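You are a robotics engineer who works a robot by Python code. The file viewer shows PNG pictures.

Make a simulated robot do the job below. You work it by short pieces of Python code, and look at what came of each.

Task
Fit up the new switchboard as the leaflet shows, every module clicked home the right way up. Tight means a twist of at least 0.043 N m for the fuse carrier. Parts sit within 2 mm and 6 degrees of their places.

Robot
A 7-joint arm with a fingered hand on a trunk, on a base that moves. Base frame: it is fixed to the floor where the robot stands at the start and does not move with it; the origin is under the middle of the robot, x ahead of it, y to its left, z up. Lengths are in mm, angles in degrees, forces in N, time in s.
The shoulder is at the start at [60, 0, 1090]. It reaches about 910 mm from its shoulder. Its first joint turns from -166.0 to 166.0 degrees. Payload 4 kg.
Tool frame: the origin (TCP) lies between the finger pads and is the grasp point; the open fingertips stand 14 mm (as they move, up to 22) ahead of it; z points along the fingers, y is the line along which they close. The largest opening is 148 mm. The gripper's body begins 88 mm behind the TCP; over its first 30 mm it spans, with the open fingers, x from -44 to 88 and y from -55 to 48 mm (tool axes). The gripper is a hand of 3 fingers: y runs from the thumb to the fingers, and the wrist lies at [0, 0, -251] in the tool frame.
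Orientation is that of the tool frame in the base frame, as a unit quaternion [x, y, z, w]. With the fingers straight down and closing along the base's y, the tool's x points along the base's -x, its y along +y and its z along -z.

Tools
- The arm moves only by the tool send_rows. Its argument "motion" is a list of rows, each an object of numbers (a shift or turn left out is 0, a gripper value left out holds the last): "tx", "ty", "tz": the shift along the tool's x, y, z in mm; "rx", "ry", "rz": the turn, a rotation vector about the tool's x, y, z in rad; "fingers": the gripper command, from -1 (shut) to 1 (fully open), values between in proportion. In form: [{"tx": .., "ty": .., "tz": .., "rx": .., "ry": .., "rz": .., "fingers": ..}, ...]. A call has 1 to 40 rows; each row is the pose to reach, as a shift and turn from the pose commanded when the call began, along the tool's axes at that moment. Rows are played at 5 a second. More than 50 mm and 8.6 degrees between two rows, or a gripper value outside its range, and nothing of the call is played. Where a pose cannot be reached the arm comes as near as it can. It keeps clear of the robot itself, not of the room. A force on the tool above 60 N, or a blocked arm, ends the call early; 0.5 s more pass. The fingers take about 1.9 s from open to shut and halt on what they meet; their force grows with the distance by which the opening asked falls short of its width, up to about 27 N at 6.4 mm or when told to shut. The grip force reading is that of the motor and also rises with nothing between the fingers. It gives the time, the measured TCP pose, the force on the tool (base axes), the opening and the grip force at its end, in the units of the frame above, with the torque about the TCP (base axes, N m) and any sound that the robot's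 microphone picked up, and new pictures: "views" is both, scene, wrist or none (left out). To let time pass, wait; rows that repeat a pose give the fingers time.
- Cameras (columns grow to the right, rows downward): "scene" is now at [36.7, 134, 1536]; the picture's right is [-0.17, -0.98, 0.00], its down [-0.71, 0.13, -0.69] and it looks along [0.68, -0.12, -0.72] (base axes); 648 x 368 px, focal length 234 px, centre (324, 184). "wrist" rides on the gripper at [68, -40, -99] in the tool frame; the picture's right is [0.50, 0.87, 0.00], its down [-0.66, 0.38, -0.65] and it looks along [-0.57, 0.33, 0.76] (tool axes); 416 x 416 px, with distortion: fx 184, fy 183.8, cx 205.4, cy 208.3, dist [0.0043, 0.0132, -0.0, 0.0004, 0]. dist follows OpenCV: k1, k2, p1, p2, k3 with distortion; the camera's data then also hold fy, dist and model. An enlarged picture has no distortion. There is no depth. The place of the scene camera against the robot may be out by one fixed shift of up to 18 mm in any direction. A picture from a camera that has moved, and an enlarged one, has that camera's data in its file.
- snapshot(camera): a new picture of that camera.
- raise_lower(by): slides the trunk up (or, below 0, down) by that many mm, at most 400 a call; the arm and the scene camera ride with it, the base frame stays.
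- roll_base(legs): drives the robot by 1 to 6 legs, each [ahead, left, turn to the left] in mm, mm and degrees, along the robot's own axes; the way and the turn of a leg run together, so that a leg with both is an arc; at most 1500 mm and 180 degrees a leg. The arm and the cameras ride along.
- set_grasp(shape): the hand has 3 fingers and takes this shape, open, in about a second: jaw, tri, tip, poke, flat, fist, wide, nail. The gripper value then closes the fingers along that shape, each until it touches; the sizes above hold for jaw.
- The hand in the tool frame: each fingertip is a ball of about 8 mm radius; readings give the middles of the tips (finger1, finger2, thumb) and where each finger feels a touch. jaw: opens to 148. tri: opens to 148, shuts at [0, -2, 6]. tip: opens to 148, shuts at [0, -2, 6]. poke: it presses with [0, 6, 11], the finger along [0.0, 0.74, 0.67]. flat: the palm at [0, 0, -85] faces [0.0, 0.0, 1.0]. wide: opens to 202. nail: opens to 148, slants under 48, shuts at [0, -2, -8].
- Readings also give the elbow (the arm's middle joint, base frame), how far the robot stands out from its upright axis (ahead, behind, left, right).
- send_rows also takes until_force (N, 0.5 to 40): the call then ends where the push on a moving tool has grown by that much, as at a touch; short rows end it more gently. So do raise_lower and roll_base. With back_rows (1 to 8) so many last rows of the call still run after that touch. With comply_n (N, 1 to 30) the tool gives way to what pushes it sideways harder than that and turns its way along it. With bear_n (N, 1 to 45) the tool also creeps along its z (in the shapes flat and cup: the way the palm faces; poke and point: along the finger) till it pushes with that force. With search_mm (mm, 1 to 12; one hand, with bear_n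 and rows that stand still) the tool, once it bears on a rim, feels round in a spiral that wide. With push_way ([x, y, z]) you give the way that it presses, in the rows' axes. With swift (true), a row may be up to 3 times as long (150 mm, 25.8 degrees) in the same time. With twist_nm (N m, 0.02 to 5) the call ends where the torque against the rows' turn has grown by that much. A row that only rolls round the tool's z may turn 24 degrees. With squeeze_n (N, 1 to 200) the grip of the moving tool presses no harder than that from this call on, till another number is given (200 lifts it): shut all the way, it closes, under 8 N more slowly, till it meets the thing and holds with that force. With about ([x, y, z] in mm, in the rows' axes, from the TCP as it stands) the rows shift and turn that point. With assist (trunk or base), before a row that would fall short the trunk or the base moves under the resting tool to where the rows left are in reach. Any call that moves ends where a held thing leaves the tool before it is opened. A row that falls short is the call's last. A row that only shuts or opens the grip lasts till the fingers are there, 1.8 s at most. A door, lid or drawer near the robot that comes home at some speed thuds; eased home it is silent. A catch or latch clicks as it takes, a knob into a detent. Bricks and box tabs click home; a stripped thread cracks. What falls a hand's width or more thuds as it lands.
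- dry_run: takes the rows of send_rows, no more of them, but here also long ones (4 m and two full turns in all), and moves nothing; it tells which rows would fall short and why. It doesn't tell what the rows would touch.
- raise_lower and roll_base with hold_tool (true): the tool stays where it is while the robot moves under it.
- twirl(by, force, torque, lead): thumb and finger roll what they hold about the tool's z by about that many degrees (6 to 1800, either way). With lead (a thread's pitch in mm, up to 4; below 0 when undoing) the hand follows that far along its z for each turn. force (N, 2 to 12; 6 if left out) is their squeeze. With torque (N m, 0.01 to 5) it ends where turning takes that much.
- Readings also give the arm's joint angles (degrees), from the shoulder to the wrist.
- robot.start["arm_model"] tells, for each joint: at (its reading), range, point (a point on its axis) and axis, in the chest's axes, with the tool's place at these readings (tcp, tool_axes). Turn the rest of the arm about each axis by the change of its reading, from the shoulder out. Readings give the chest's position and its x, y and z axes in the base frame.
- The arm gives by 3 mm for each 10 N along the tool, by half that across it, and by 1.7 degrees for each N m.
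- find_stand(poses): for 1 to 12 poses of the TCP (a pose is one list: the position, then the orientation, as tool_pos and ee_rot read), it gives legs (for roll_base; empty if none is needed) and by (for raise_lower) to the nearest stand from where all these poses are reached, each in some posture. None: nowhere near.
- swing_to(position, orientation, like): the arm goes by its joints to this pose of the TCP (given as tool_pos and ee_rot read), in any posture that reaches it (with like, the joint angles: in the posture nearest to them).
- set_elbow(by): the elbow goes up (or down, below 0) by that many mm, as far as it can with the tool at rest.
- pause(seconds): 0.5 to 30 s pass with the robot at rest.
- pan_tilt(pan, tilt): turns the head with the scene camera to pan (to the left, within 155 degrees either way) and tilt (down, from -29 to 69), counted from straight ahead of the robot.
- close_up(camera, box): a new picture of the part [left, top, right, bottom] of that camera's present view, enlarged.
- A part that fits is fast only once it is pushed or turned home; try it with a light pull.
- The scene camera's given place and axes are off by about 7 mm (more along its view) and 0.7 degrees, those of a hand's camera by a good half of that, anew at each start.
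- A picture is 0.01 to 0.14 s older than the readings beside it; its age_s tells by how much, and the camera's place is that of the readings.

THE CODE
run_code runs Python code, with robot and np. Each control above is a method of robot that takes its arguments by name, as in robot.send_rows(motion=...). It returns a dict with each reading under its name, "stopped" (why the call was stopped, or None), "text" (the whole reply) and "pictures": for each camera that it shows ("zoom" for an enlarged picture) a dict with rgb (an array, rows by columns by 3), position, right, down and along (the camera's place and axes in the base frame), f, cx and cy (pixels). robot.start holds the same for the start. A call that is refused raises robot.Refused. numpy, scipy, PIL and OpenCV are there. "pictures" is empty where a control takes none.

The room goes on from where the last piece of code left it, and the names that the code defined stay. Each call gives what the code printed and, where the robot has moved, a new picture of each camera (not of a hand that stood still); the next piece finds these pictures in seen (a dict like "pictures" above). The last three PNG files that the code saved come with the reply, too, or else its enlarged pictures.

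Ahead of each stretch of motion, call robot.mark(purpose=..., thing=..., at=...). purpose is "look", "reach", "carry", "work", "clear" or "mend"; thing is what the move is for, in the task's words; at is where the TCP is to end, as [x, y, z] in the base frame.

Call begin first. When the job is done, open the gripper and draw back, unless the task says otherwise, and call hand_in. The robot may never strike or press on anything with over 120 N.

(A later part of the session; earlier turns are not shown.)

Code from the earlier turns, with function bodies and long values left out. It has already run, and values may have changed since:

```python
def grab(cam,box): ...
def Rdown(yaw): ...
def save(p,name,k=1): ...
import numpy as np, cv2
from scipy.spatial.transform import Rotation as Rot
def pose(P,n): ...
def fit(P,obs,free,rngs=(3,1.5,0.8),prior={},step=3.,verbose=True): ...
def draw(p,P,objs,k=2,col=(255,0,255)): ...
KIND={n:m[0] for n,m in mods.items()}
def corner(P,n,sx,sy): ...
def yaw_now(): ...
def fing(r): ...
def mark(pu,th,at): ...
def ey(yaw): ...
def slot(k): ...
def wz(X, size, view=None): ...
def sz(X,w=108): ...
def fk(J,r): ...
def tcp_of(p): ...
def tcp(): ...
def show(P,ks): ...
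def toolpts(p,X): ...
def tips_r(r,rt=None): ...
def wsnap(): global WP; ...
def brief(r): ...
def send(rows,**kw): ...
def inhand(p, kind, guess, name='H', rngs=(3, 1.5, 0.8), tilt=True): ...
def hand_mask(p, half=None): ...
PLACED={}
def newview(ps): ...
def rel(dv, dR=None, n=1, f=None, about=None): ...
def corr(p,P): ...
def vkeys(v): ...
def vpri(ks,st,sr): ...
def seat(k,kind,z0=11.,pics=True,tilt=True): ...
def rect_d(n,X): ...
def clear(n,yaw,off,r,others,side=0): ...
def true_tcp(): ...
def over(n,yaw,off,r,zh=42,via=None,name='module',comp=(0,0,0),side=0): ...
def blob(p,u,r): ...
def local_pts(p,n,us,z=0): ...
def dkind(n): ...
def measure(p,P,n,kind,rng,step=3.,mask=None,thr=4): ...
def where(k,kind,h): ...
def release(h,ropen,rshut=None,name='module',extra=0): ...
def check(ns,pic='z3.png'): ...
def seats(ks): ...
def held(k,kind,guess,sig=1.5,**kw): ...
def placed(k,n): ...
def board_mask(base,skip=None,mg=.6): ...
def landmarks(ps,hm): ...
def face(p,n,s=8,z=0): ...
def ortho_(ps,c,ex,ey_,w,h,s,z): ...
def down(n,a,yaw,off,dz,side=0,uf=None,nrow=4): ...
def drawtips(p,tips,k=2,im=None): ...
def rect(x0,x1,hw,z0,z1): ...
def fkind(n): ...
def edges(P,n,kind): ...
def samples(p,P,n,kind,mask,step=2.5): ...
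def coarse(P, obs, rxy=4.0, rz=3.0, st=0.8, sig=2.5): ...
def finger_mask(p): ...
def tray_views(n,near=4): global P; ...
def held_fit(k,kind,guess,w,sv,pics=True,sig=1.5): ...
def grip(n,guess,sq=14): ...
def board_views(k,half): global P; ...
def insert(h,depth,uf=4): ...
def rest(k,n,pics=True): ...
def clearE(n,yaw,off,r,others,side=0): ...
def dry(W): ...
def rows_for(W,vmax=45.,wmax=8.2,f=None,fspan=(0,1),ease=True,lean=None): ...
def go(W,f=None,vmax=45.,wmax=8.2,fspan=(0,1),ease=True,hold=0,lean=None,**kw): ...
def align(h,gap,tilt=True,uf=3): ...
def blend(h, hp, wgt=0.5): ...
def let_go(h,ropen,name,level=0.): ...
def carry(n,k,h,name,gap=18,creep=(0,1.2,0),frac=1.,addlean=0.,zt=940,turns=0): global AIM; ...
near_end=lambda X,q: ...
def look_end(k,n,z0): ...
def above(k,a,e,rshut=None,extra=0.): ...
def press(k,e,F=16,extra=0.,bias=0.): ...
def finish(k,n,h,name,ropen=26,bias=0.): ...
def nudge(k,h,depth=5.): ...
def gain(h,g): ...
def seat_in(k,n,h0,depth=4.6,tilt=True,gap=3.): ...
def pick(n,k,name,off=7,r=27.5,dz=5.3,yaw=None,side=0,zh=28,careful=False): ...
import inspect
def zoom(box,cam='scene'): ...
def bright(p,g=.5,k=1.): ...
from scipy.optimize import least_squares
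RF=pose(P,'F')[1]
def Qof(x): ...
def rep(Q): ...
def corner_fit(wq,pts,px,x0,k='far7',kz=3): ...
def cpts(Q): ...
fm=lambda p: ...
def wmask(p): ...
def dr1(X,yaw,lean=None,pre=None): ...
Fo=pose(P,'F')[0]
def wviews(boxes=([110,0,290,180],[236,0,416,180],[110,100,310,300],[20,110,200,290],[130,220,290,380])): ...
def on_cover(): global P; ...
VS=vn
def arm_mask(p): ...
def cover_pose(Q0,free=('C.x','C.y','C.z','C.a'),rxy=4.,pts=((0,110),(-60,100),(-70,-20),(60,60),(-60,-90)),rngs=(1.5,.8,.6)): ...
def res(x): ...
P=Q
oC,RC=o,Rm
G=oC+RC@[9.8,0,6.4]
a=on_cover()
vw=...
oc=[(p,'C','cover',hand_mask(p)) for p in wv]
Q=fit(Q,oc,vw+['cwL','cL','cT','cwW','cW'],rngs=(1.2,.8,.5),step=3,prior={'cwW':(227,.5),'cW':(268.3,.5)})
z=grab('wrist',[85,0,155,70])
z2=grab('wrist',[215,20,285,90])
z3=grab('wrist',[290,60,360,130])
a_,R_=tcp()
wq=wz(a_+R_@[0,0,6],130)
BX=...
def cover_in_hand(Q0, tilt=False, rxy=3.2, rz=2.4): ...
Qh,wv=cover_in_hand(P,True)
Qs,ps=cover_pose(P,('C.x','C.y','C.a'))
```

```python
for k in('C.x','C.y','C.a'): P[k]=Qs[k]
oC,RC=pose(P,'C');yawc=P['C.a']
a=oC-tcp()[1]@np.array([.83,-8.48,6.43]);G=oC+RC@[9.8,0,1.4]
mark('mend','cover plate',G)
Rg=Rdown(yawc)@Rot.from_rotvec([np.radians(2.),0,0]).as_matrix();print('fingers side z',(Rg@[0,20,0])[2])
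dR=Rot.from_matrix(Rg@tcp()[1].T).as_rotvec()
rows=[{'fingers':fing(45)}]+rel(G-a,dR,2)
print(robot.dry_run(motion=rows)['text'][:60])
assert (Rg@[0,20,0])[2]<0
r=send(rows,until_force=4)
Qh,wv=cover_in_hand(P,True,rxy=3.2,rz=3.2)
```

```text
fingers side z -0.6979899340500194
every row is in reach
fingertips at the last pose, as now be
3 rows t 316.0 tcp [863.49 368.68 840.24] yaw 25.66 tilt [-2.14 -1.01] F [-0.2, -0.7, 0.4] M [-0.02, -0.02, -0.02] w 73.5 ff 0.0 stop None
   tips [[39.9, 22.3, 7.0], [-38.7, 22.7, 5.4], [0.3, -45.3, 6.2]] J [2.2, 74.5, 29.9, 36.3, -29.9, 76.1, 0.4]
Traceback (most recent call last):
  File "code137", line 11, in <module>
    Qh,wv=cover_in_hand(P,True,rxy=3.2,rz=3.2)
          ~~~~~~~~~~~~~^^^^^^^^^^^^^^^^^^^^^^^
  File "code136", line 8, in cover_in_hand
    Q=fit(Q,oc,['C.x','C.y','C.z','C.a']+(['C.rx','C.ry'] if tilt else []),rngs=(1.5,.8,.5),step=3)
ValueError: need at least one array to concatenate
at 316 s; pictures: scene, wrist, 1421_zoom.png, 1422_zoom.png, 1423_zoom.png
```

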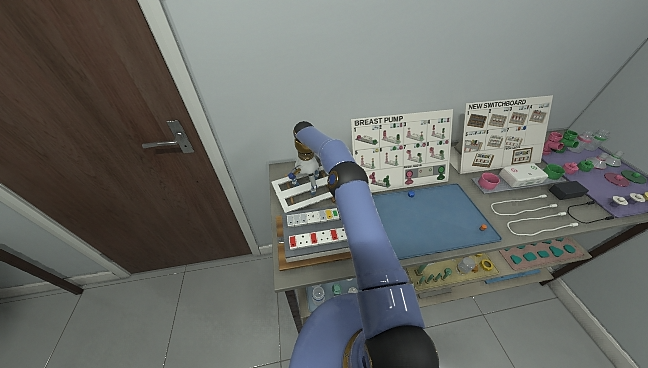

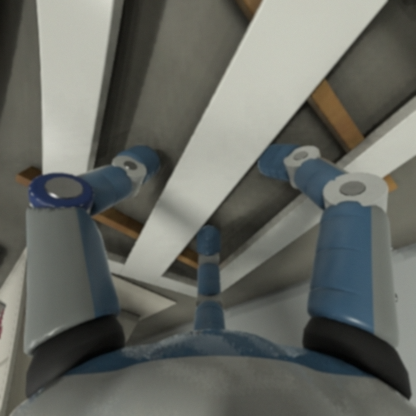

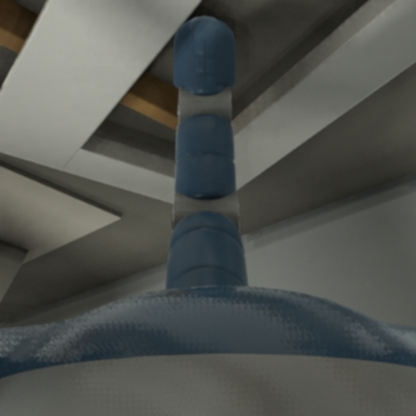

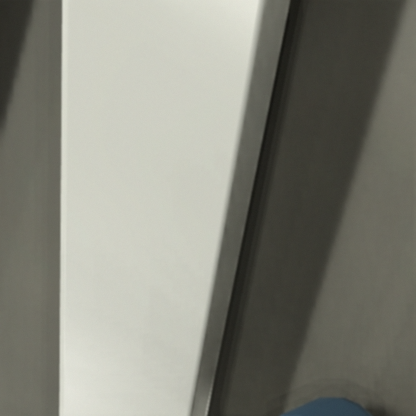

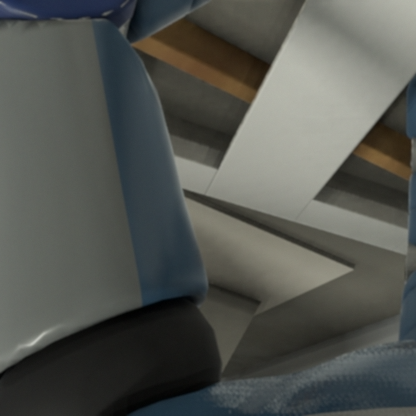

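```python
def cover_in_hand(Q0,tilt=False,rxy=3.2,rz=2.4,pics=True):
    wv,vw=wviews(BX);oc=[(p,'C','cover',hand_mask(p)) for p in wv];Q=dict(P);Q.update({k:v for k,v in Q0.items() if k.startswith('C.')})
    Q.setdefault('C.rx',0.);Q.setdefault('C.ry',0.)
    d=coarse(Q,oc,rxy,rz,.8)
    for kk,x in zip(('C.x','C.y','C.z'),d): Q[kk]+=x
    fr=['C.x','C.y','C.z','C.a']+(['C.rx','C.ry'] if tilt else [])
    Q=fit(Q,oc,fr,rngs=(1.5,.8,.5),step=3,prior={k:(Q[k],2.) for k in fr})
    o,Rm=pose(Q,'C');a_,R_=tcp()
    print('cover in hand',R_.T@(o-a_),'yaw - hand %.2f'%(Q['C.a']-yaw_now()),'normal in hand (deg)',np.degrees((R_.T@Rm)[:2,2]),'normal in base',np.degrees(Rm[:2,2]))
    if pics: save(np.hstack([draw(w,Q,[('C','cover')]) for w in(wv[5],wv[2])]),'z1.png')
    return Q,wv
Qs,ps=cover_pose(P,('C.x','C.y','C.a'));print('moved',RC.T@(pose(Qs,'C')[0]-oC),Qs['C.a']-P['C.a'])
Qh,wv=cover_in_hand(Qs,True)
```

```text
n 583 median |r| mm 0.118 share<0.4 0.89
moved [ 0.05 -0.04  0.  ] -0.0014977846369248482
n 352 median |r| mm 0.036 share<0.4 0.99
cover in hand [ 2.29 -9.64  0.4 ] yaw - hand -0.09 normal in hand (deg) [ 0.01 -2.23] normal in base [0.12 0.06]
at 316 s; pictures: z1.png
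```

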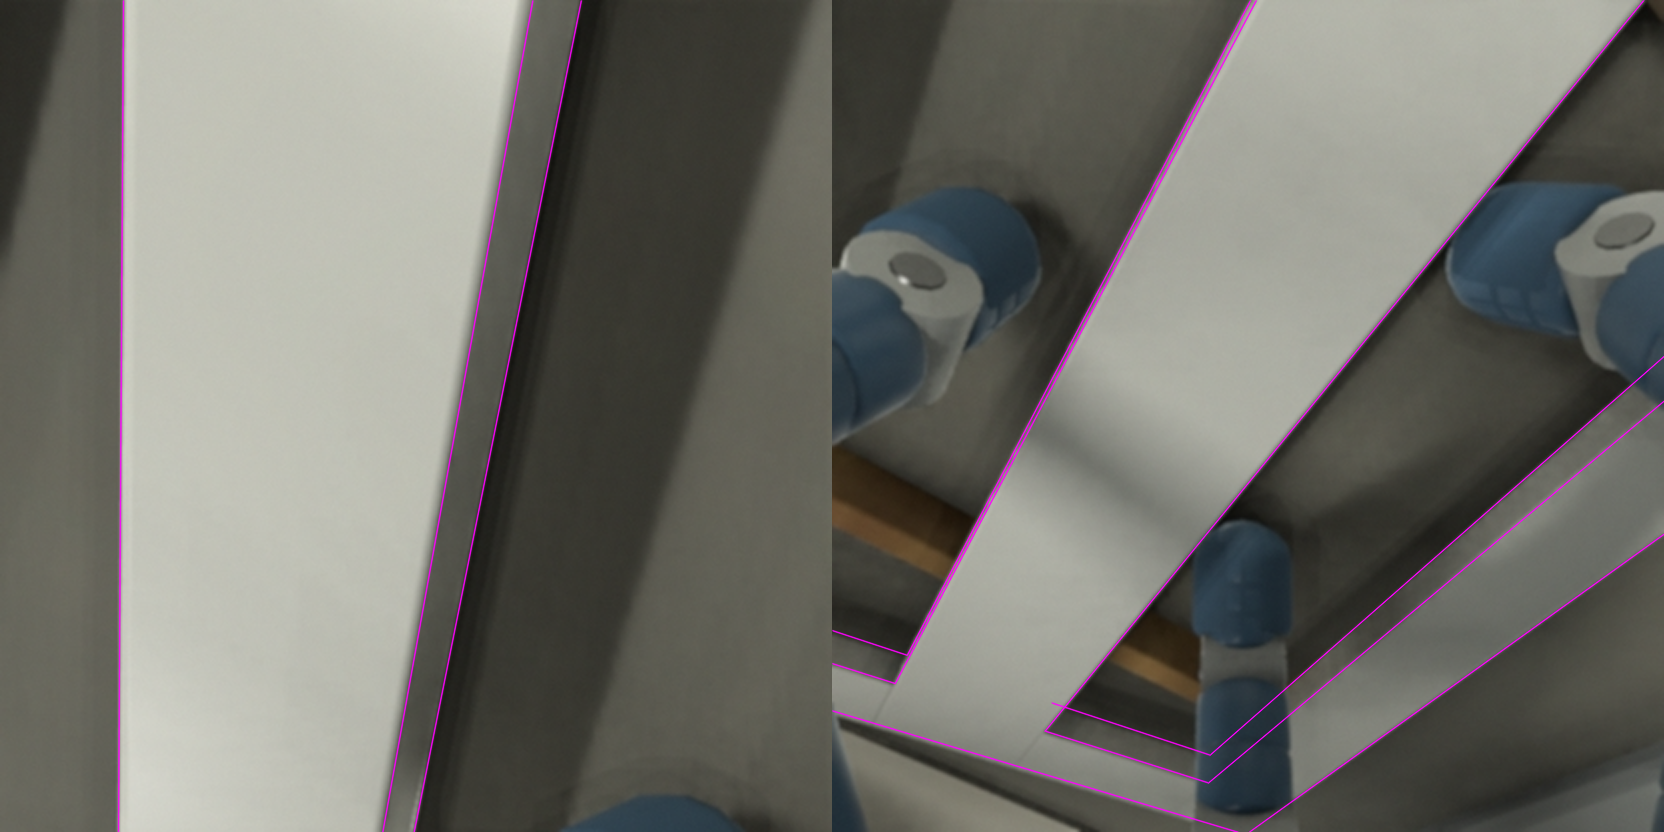

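```python
r=send([{'fingers':fing(32)}],squeeze_n=10)
Qh,wv=cover_in_hand(Qh,True)
```

```text
1 rows t 317.3 tcp [863.39 368.91 839.77] yaw 25.67 tilt [-2.15 -1.07] F [0.5, 0.7, -0.4] M [0.03, 0.02, -0.01] w 48.7 ff 6.6 stop None
   tips [[22.8, 16.5, 3.9], [-21.8, 15.5, 3.9], [-0.1, -33.0, 6.4]] J [2.2, 74.5, 29.9, 36.3, -29.9, 76.1, 0.4]
   mean force: [-0.1, -0.01, -0.18]
   touch: [[23.0, 10.6, 4.1], [-22.8, 9.8, 4.3], [0.7, -26.6, 4.3]]
n 286 median |r| mm 0.033 share<0.4 1.0
cover in hand [ 2.41 -8.53 -0.43] yaw - hand 0.27 normal in hand (deg) [-0.04 -2.48] normal in base [-0.08 -0.04]
at 317 s; pictures: scene, wrist, z1.png
```

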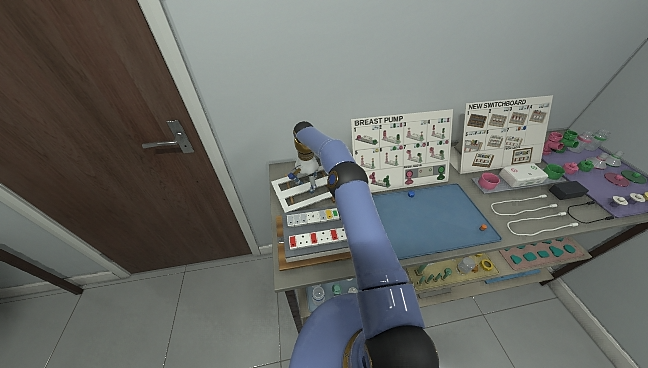

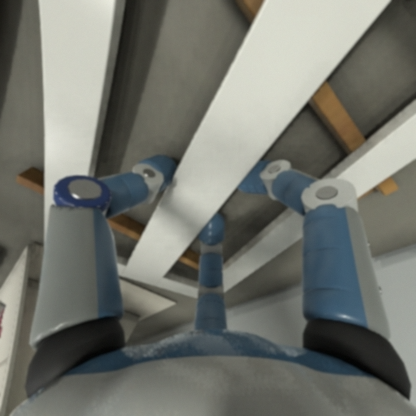

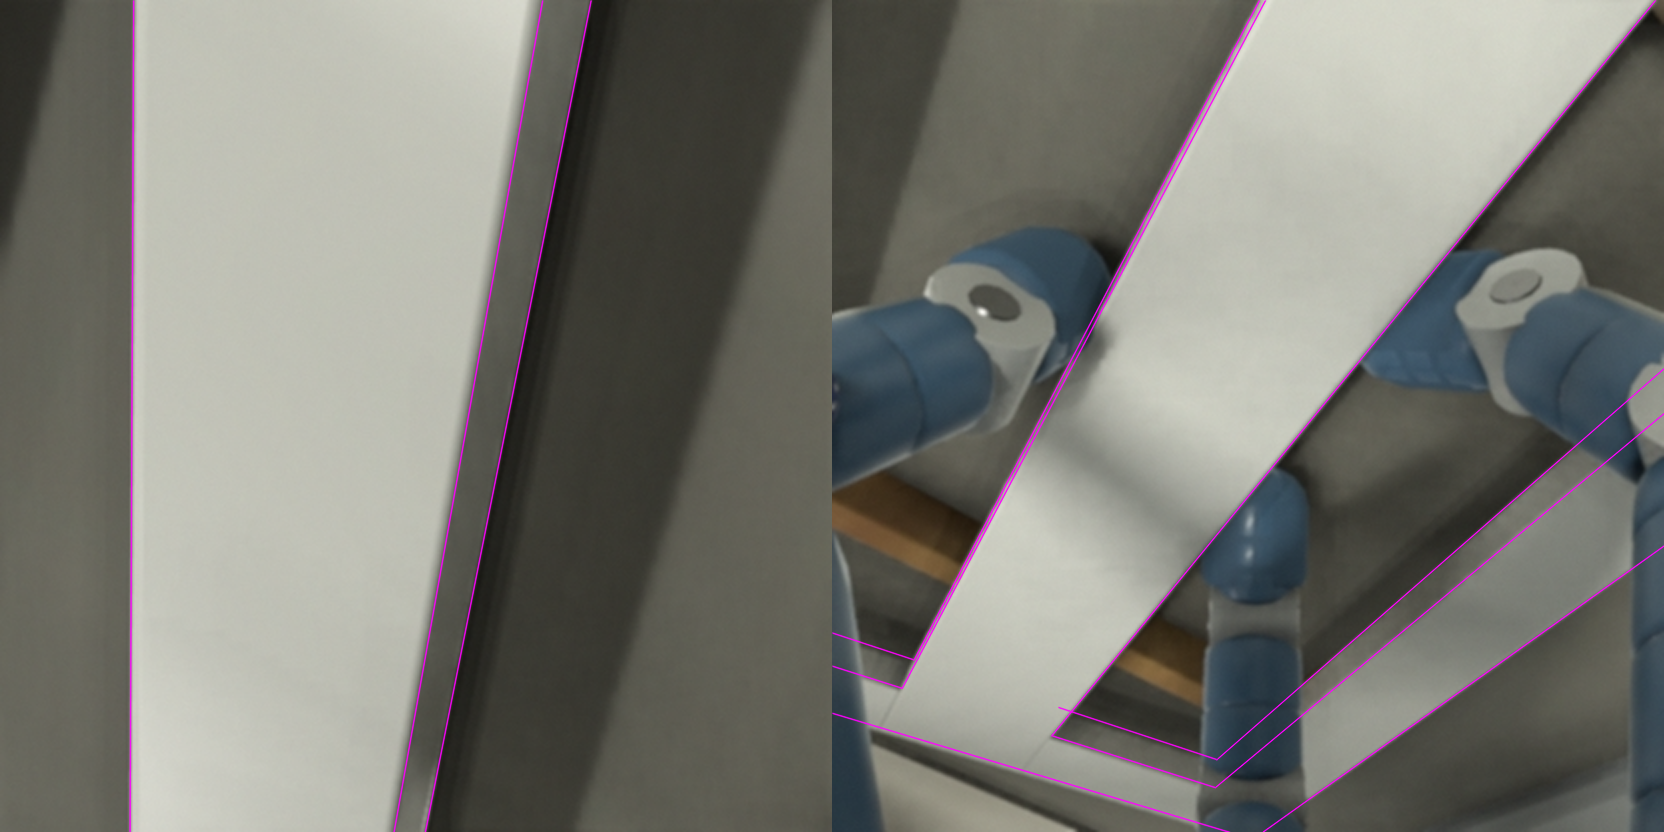

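```python
HAND=(tcp()[1].T@(pose(Qh,'C')[0]-tcp()[0]),tcp()[1].T@pose(Qh,'C')[1])
def predict():
    a_,R_=tcp();o=a_+R_@HAND[0];Rm=R_@HAND[1];Q=dict(P)
    def res(x):
        Q.update({'C.a':x[0],'C.rx':x[1],'C.ry':x[2]});return (pose(Q,'C')[1]-Rm).ravel()
    Q.update({'C.x':o[0],'C.y':o[1],'C.z':o[2]});s_=least_squares(res,[np.degrees(np.arctan2(Rm[1,0],Rm[0,0])),0,0]);res(s_.x);return Q
mark('carry','cover plate',Fo+RF@[8.5,0,28])
r=send([rel([0,0,z])[0] for z in(2,6,12,18)])
Qh,wv=cover_in_hand(predict(),True);save(sz(oC+[0,0,15],100),'z2.png',2)
```

```text
4 rows t 318.9 tcp [863.5  370.7  859.21] yaw 25.71 tilt [-2.04 -0.98] F [-0.8, 0.0, -1.2] M [0.03, -0.03, 0.01] w 47.4 ff 2.4 stop None
   tips [[23.7, 15.3, 5.2], [-24.7, 16.0, 4.7], [0.3, -34.2, 5.5]] J [2.1, 72.8, 29.9, 36.2, -29.5, 77.7, 0.3]
   touch: [[24.6, 9.1, 5.0], [-24.2, 9.8, 5.8], [0.5, -28.7, 6.5]]
n 277 median |r| mm 0.038 share<0.4 1.0
cover in hand [ 1.68 -8.8   0.92] yaw - hand -0.04 normal in hand (deg) [ 0.37 -2.58] normal in base [-0.44  0.19]
at 319 s; pictures: scene, wrist, z1.png, z2.png
```

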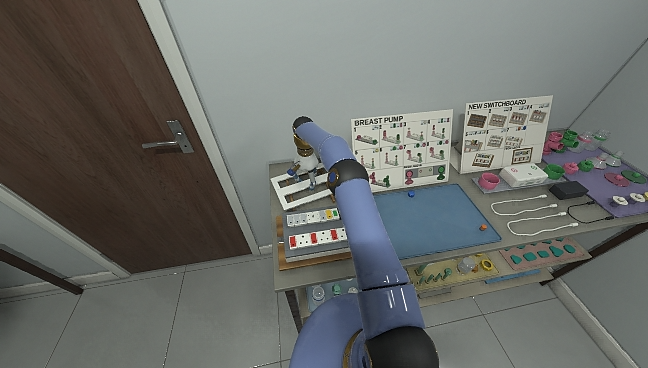

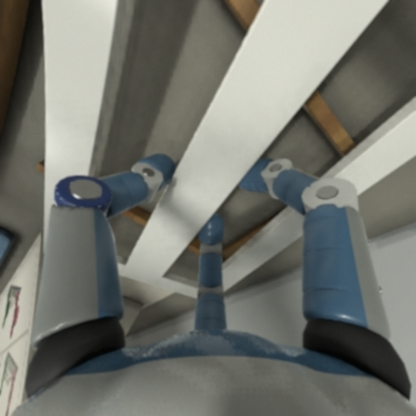

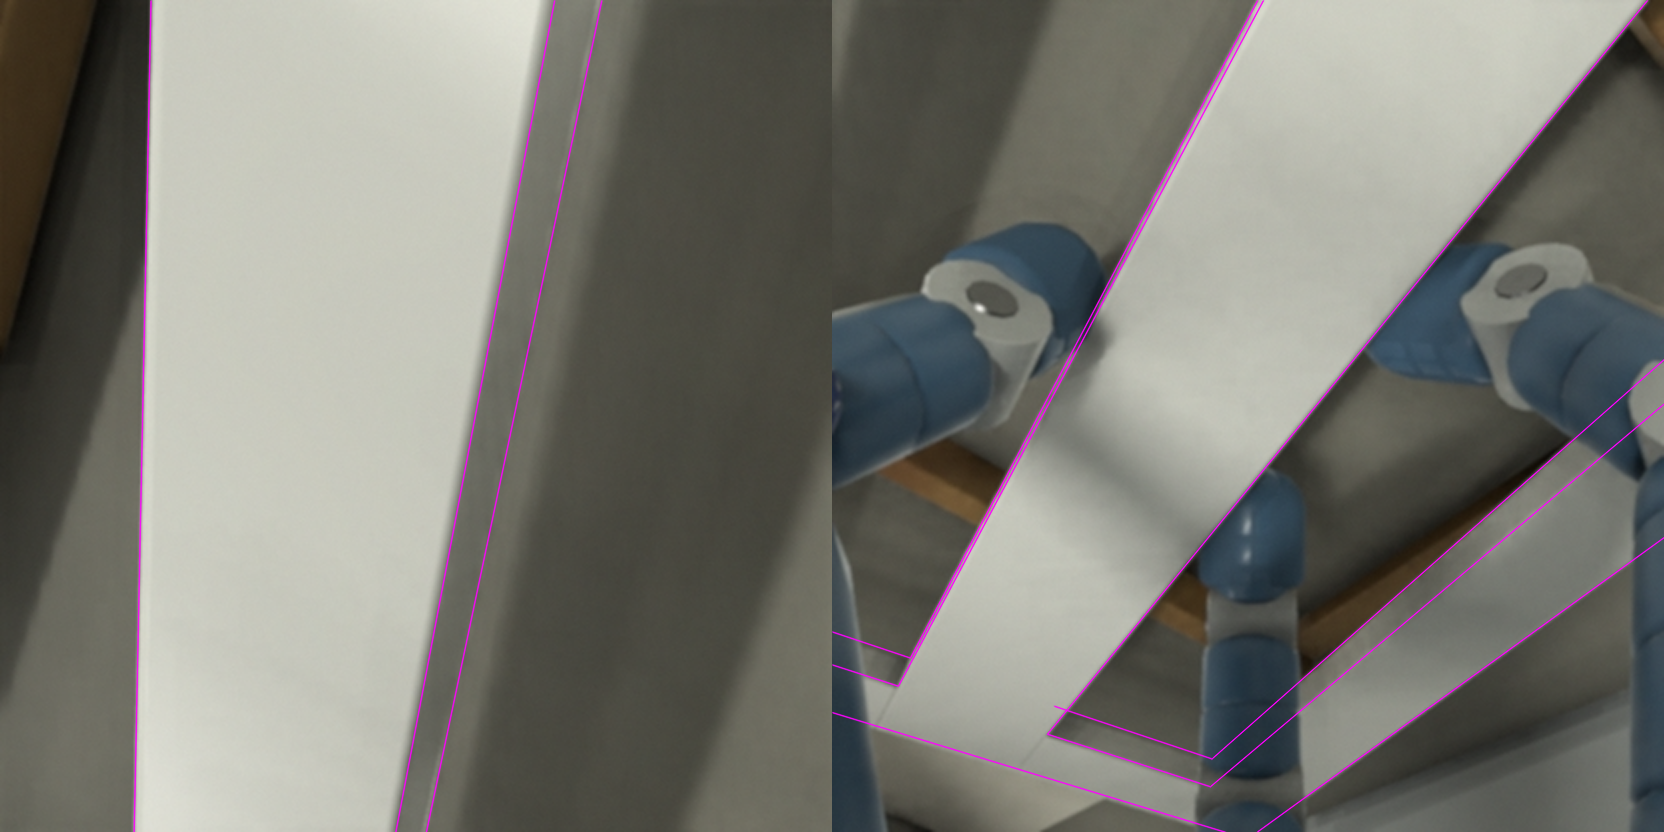

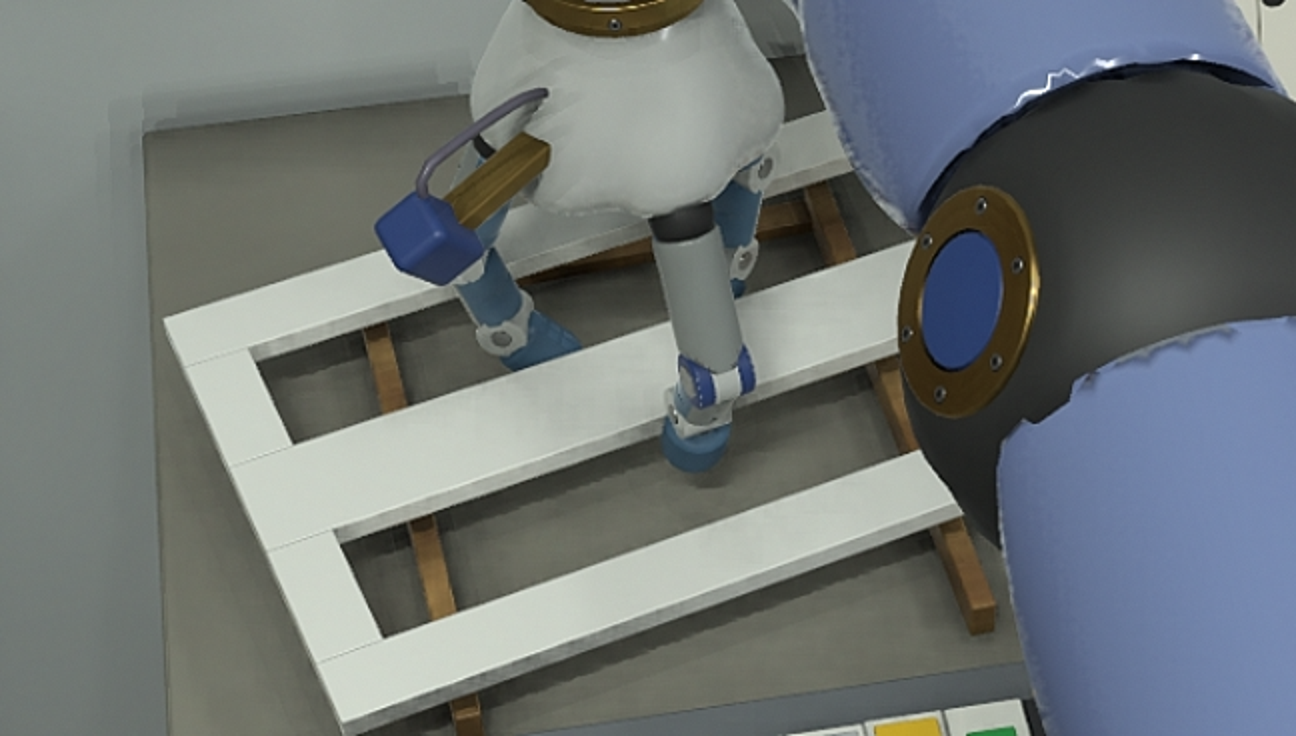

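```python
HAND=(tcp()[1].T@(pose(Qh,'C')[0]-tcp()[0]),tcp()[1].T@pose(Qh,'C')[1])
r=send([{'fingers':fing(29.5)}],squeeze_n=8)
Qh,wv=cover_in_hand(predict(),True)
```

```text
1 rows t 319.6 tcp [863.66 370.8  858.79] yaw 25.73 tilt [-2.07 -0.99] F [0.5, 1.0, -0.5] M [-0.01, -0.02, 0.02] w 47.8 ff 8.3 stop None
   tips [[23.2, 16.4, 5.6], [-21.8, 15.8, 5.0], [-0.6, -32.9, 6.0]] J [2.0, 73.0, 29.9, 35.9, -29.5, 77.8, 0.3]
   mean force: [0.15, -0.2, -0.72]
   touch: [[23.8, 10.0, 5.7], [-22.5, 10.2, 5.3], [0.0, -28.1, 6.4]]
n 274 median |r| mm 0.039 share<0.4 1.0
cover in hand [ 1.68 -8.7   0.43] yaw - hand 0.28 normal in hand (deg) [ 0.46 -2.58] normal in base [-0.45  0.28]
at 320 s; pictures: scene, wrist, z1.png
```

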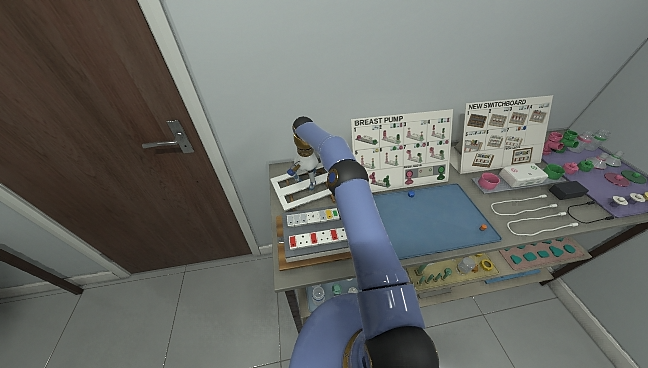

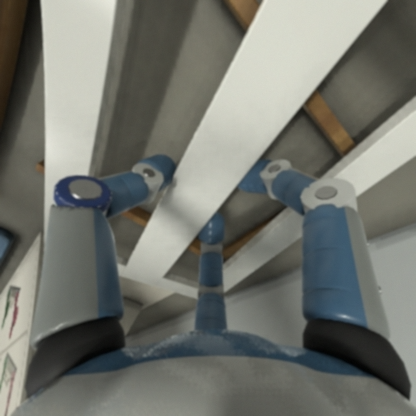

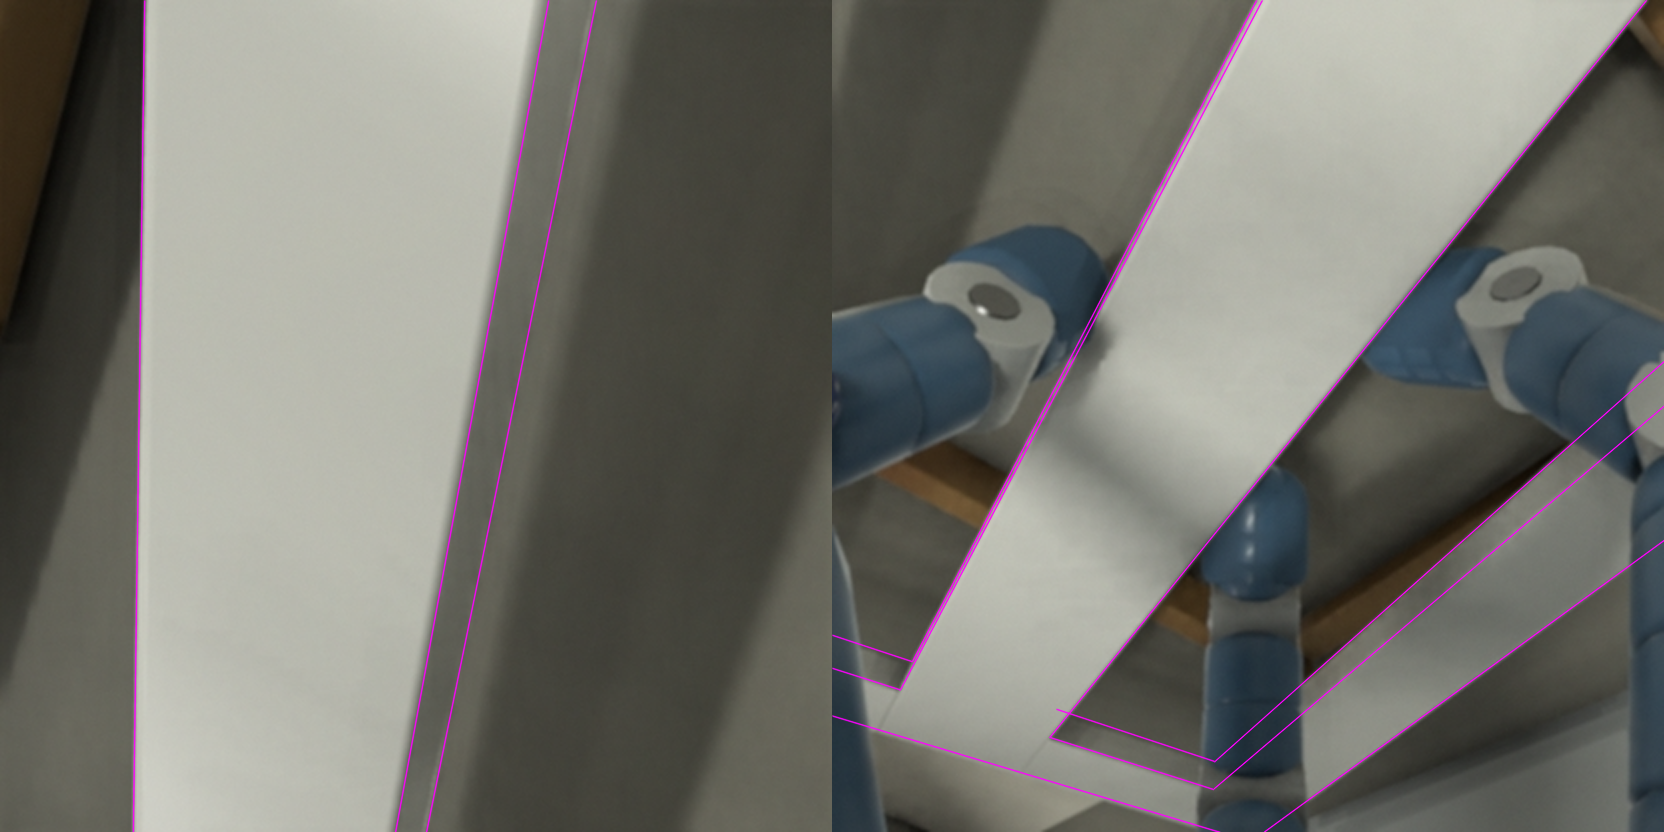

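```python
HAND=(tcp()[1].T@(pose(Qh,'C')[0]-tcp()[0]),tcp()[1].T@pose(Qh,'C')[1])
Rt=RF@HAND[1].T
yawt=np.degrees(np.arctan2(Rt[1,1],Rt[0,1]));lean=Rot.from_matrix(Rdown(yawt).T@Rt).as_rotvec();yawt-=np.degrees(lean[2]);lean=Rot.from_matrix(Rdown(yawt).T@Rt).as_rotvec()
T=Fo-Rt@HAND[0];T[2]=907.;print(yawt,np.degrees(lean),T)
p0=tcp()[0];y0=yaw_now();u=T-p0;u[2]=0;u/=np.linalg.norm(u)
mark('carry','cover plate',T-[0,0,9])
W=[[p0[0],p0[1],900,y0],[*(p0+u*30)[:2],921,y0-1.5],[*(T-u*25)[:2],922,yawt+1],[*T,yawt]]
r=go(W,lean=lean,vmax=32.)
def cover_on_board(Q0,tilt=True,pics=True):
    # hand-camera offset from the modules, cover pose from both cameras
    global P
    wv,vw=wviews(BX);Q=dict(P);Q.update({k:v for k,v in Q0.items() if k.startswith('C.')})
    oc=[(p,'C','cover',hand_mask(p)) for p in wv];d=coarse(Q,oc,2.4,2.4,.8)
    for kk,x in zip(('C.x','C.y','C.z'),d): Q[kk]+=x
    fr=['C.x','C.y','C.z','C.a','C.rx','C.ry']
    Q=fit(Q,oc,fr,rngs=(1.5,.8,.5),step=3,prior={k:(Q[k],2.) for k in fr});return Q,wv,vw
Qh,wv,vw=cover_on_board(predict())
o,Rm=pose(Qh,'C');print('cover - board (no offset)',RF.T@(o-Fo),Qh['C.a']-P['F.a'],np.degrees((RF.T@Rm)[:2,2]),'in hand',tcp()[1].T@(o-tcp()[0]))
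mods=[('p'+n,KIND[n]) for n in PLACED.values()]
save(np.hstack([draw(w,Qh,[('C','cover')]) for w in(wv[0],wv[1])]),'z1.png');save(sz(Fo+[0,0,25],100),'z2.png',2)
```

```text
10.834636085235221 [2.58 0.46 0.  ] [643.08 312.66 907.  ]
10 rows t 322.1 tcp [643.2  312.34 907.8 ] yaw 11.00 tilt [-2.36 -0.14] F [0.7, 0.4, -1.6] M [0.03, -0.07, 0.0] w 46.7 ff 8.0 stop None
   tips [[22.5, 16.7, 4.7], [-22.1, 16.0, 4.2], [-0.6, -32.9, 6.0]] J [21.2, 30.7, 35.3, 112.5, -23.0, 46.5, 26.6]
   touch: [[21.7, 10.4, 4.6], [-21.5, 9.5, 4.9], [-0.1, -26.9, 6.1]]
n 278 median |r| mm 0.072 share<0.4 1.0
cover - board (no offset) [ 0.06 -2.1  39.2 ] -0.13365165533006262 [-0.71 -0.07] in hand [-0.05 -8.69  0.26]
at 322 s; pictures: scene, wrist, z1.png, z2.png
```

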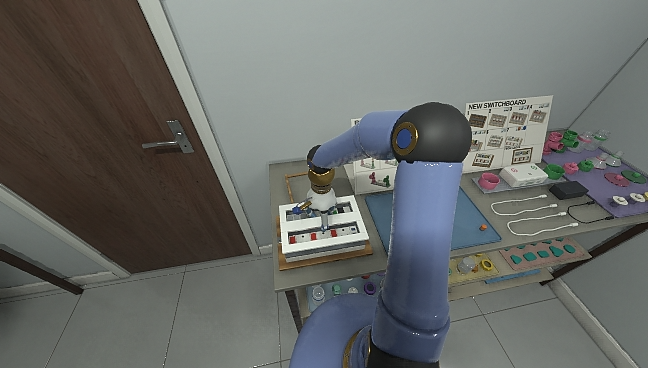

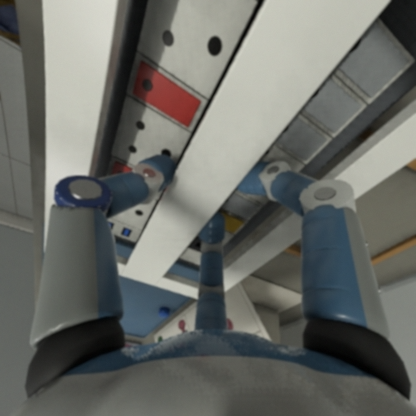

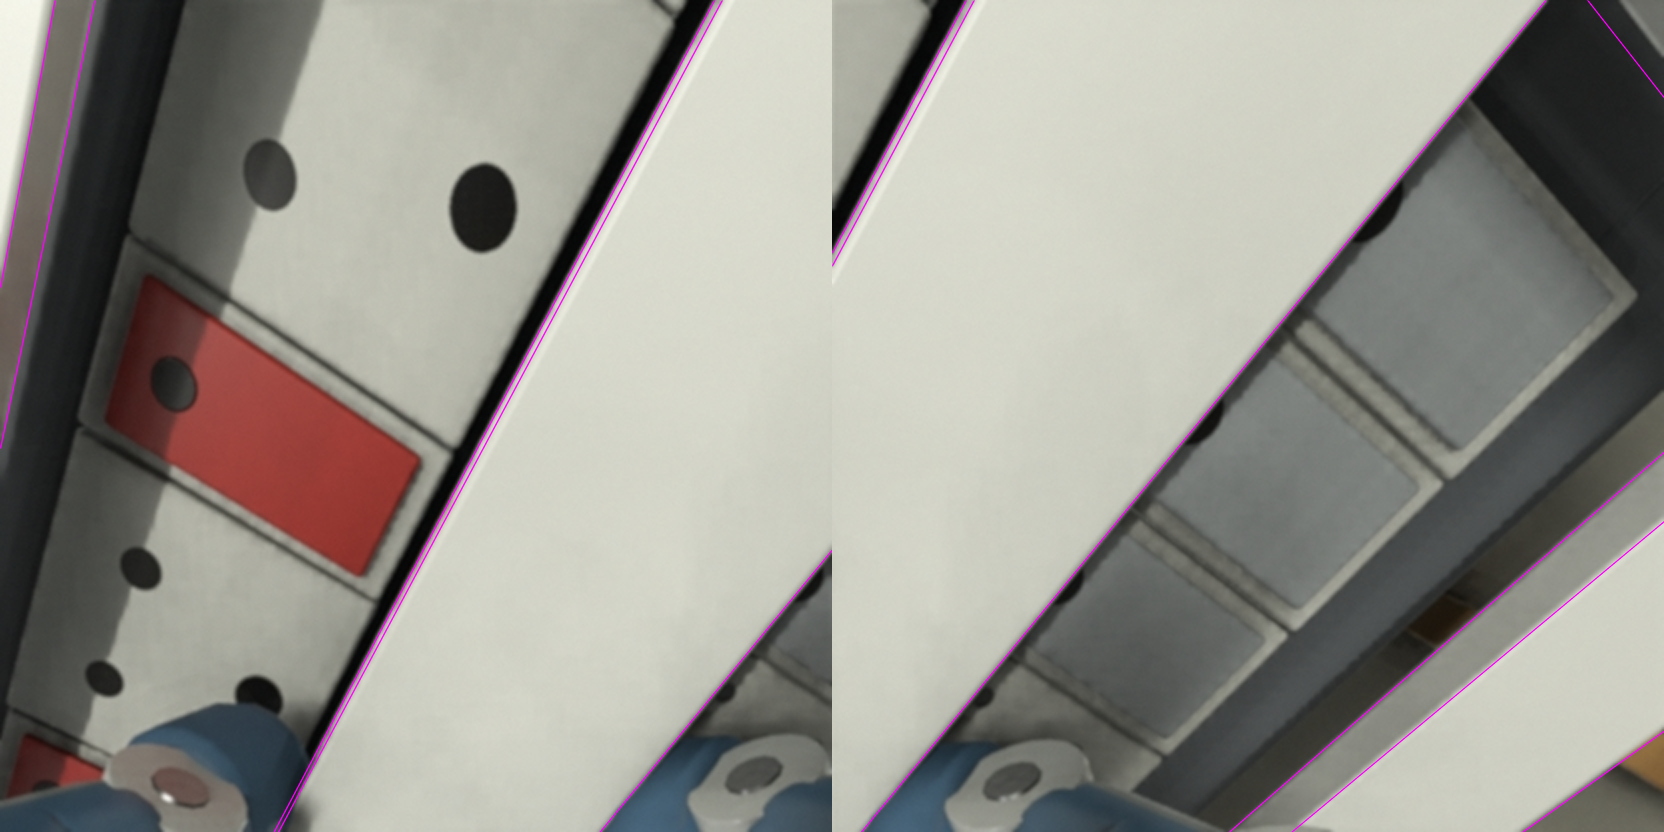

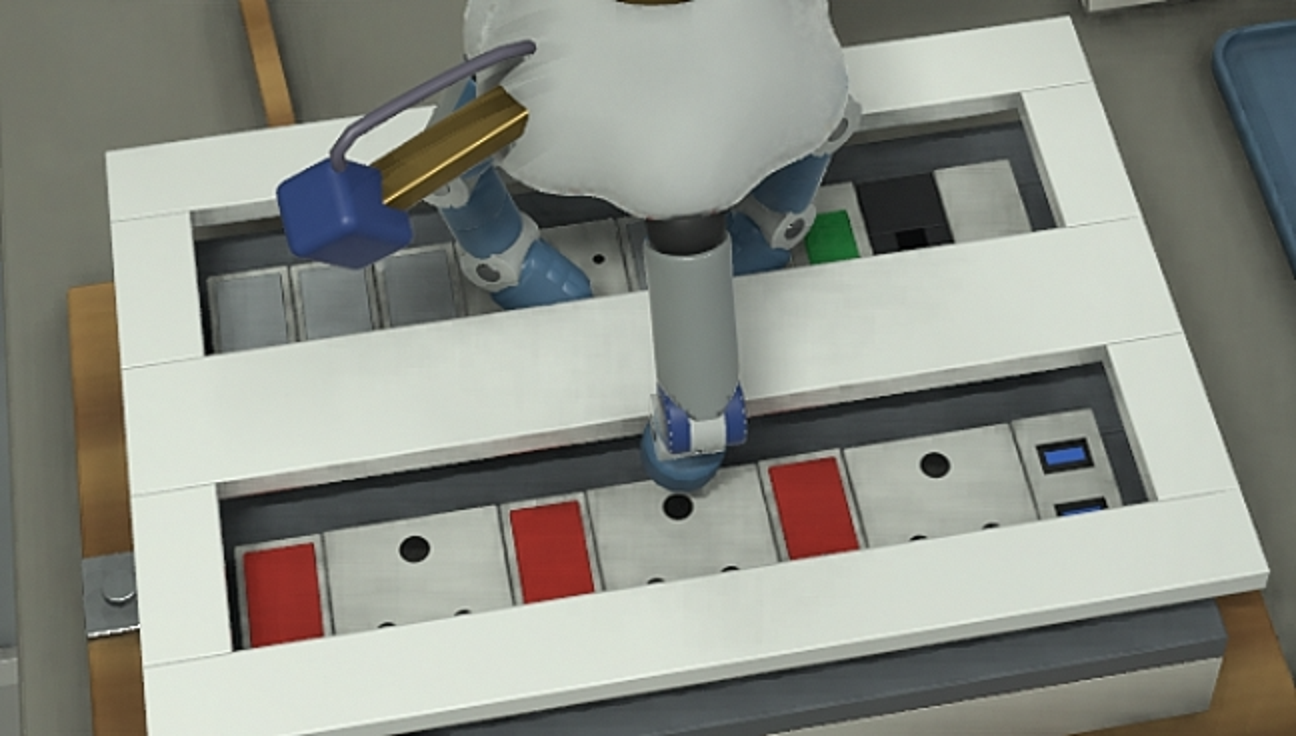

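```python
def cover_mask(Q,base,mg=1.2):
    o,Rm=pose(Q,'C');a,b,d,l,w,t=Q['cL']/2,Q['cW']/2,Q['crowd']/2,Q['cwL']/2,Q['cwW']/2,Q['cT']
    def m(X,q):
        c=Rm.T@(q['position']-o);x=Rm.T@(X-o)
        for z in(0.,-t):
            if x[2]>z-.3: continue
            y=c+(x-c)*(z-c[2])/(x[2]-c[2])
            if abs(y[0])<a+mg and abs(y[1])<b+mg and not(abs(abs(y[0])-d)<l-mg and abs(y[1])<w-mg): return False
        return base(X,q)
    return m
def mod_mask(Q,base):
    # cover edges hidden by the modules
    def m(X,q):
        c=RF.T@(q['position']-Fo);x=RF.T@(X-Fo)
        if x[2]<10.4:
            for z in(10.45,max(x[2],0)+.5):
                y=c+(x-c)*(z-c[2])/(x[2]-c[2])
                if abs(abs(y[0])-42)<22.3+.8 and abs(y[1])<112.3+.8: return False
        return base(X,q)
    return m
def cover_state(Q0,pics=True,rxy=2.4,rz=2.4):
    global P
    wv,vw=wviews(BX);sc_=[sz(Fo+RF@[x,y,pose(Q0,'C')[0][2]-Fo[2]],56) for x in(45,-45) for y in(80,-80)];vs=newview(sc_)
    Q=dict(P);Q.update({k:v for k,v in Q0.items() if k.startswith('C.')})
    for i,k in enumerate(vs): Q[k]=P[f'{VS}.t{i}']
    fr=['C.x','C.y','C.z','C.a','C.rx','C.ry']
    def obs():
        ow=landmarks(wv,cover_mask(Q,hand_mask(wv[0])));os_=landmarks(sc_,cover_mask(Q,arm_mask(sc_[0])))
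        cw=[(p,'C','cover',mod_mask(Q,hand_mask(p))) for p in wv];cs=[(p,'C','cover',mod_mask(Q,arm_mask(p))) for p in sc_]
        return ow,os_,cw,cs
    ow,os_,cw,cs=obs();d0=-coarse(Q,ow,3.2,2.4,.8)
    for kk,v in zip(vw,d0): Q[kk]=float(v)
    Q=fit(Q,ow,vw,rngs=(1.2,.7),step=3,prior={k:(0,1.5) for k in vw},verbose=False)
    d=coarse(Q,cw+cs,rxy,rz,.8)
    for kk,x in zip(fr,d): Q[kk]+=x
    Q=fit(Q,cw+cs,fr,rngs=(1.5,.8),step=4,prior={k:(Q[k],2.) for k in fr},verbose=False)
    ow,os_,cw,cs=obs();pr={k:(Q[k],1.5) for k in fr+vw};pr.update({k:(Q[k],.1) for k in vs})
    Q=fit(Q,ow+os_+cw+cs,fr+vw+vs,rngs=(.8,.5),step=3,prior=pr)
    o,Rm=pose(Q,'C');off=np.array([Q[k] for k in vw]);a_=tcp()[0]+off;e=RF.T@(o-Fo);da=np.degrees(np.arctan2(*(RF.T@Rm)[[1,0],0]))
    print('offsets',off,np.array([Q[k] for k in vs]));print('cover top - board (up,left,z)',e,'yaw %.2f'%da,'tilt',np.degrees((RF.T@Rm)[:2,2]),'in hand',tcp()[1].T@(o-a_))
    for k in vw+vs: P[k]=Q[k]
    if pics:
        ob=[('C','cover')]+mods
        save(np.hstack([draw(w,Q,ob) for w in(wv[0],wv[1])]),'z1.png');save(np.vstack([draw(p,Q,ob) for p in(sc_[2],sc_[1])]),'z2.png')
    return dict(Q=Q,e=e,da=da,a=a_,o=o,Rm=Rm)
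cs=cover_state(Qh)
```

```text
n 1568 median |r| mm 0.1 share<0.4 0.96
offsets [-0.7  0.8 -0.1] [-1.06 -0.24  0.67]
cover top - board (up,left,z) [-0.38  0.24 39.08] yaw -0.10 tilt [-0.56  0.02] in hand [ 1.35 -8.6   0.28]
at 322 s; pictures: z1.png, z2.png
```

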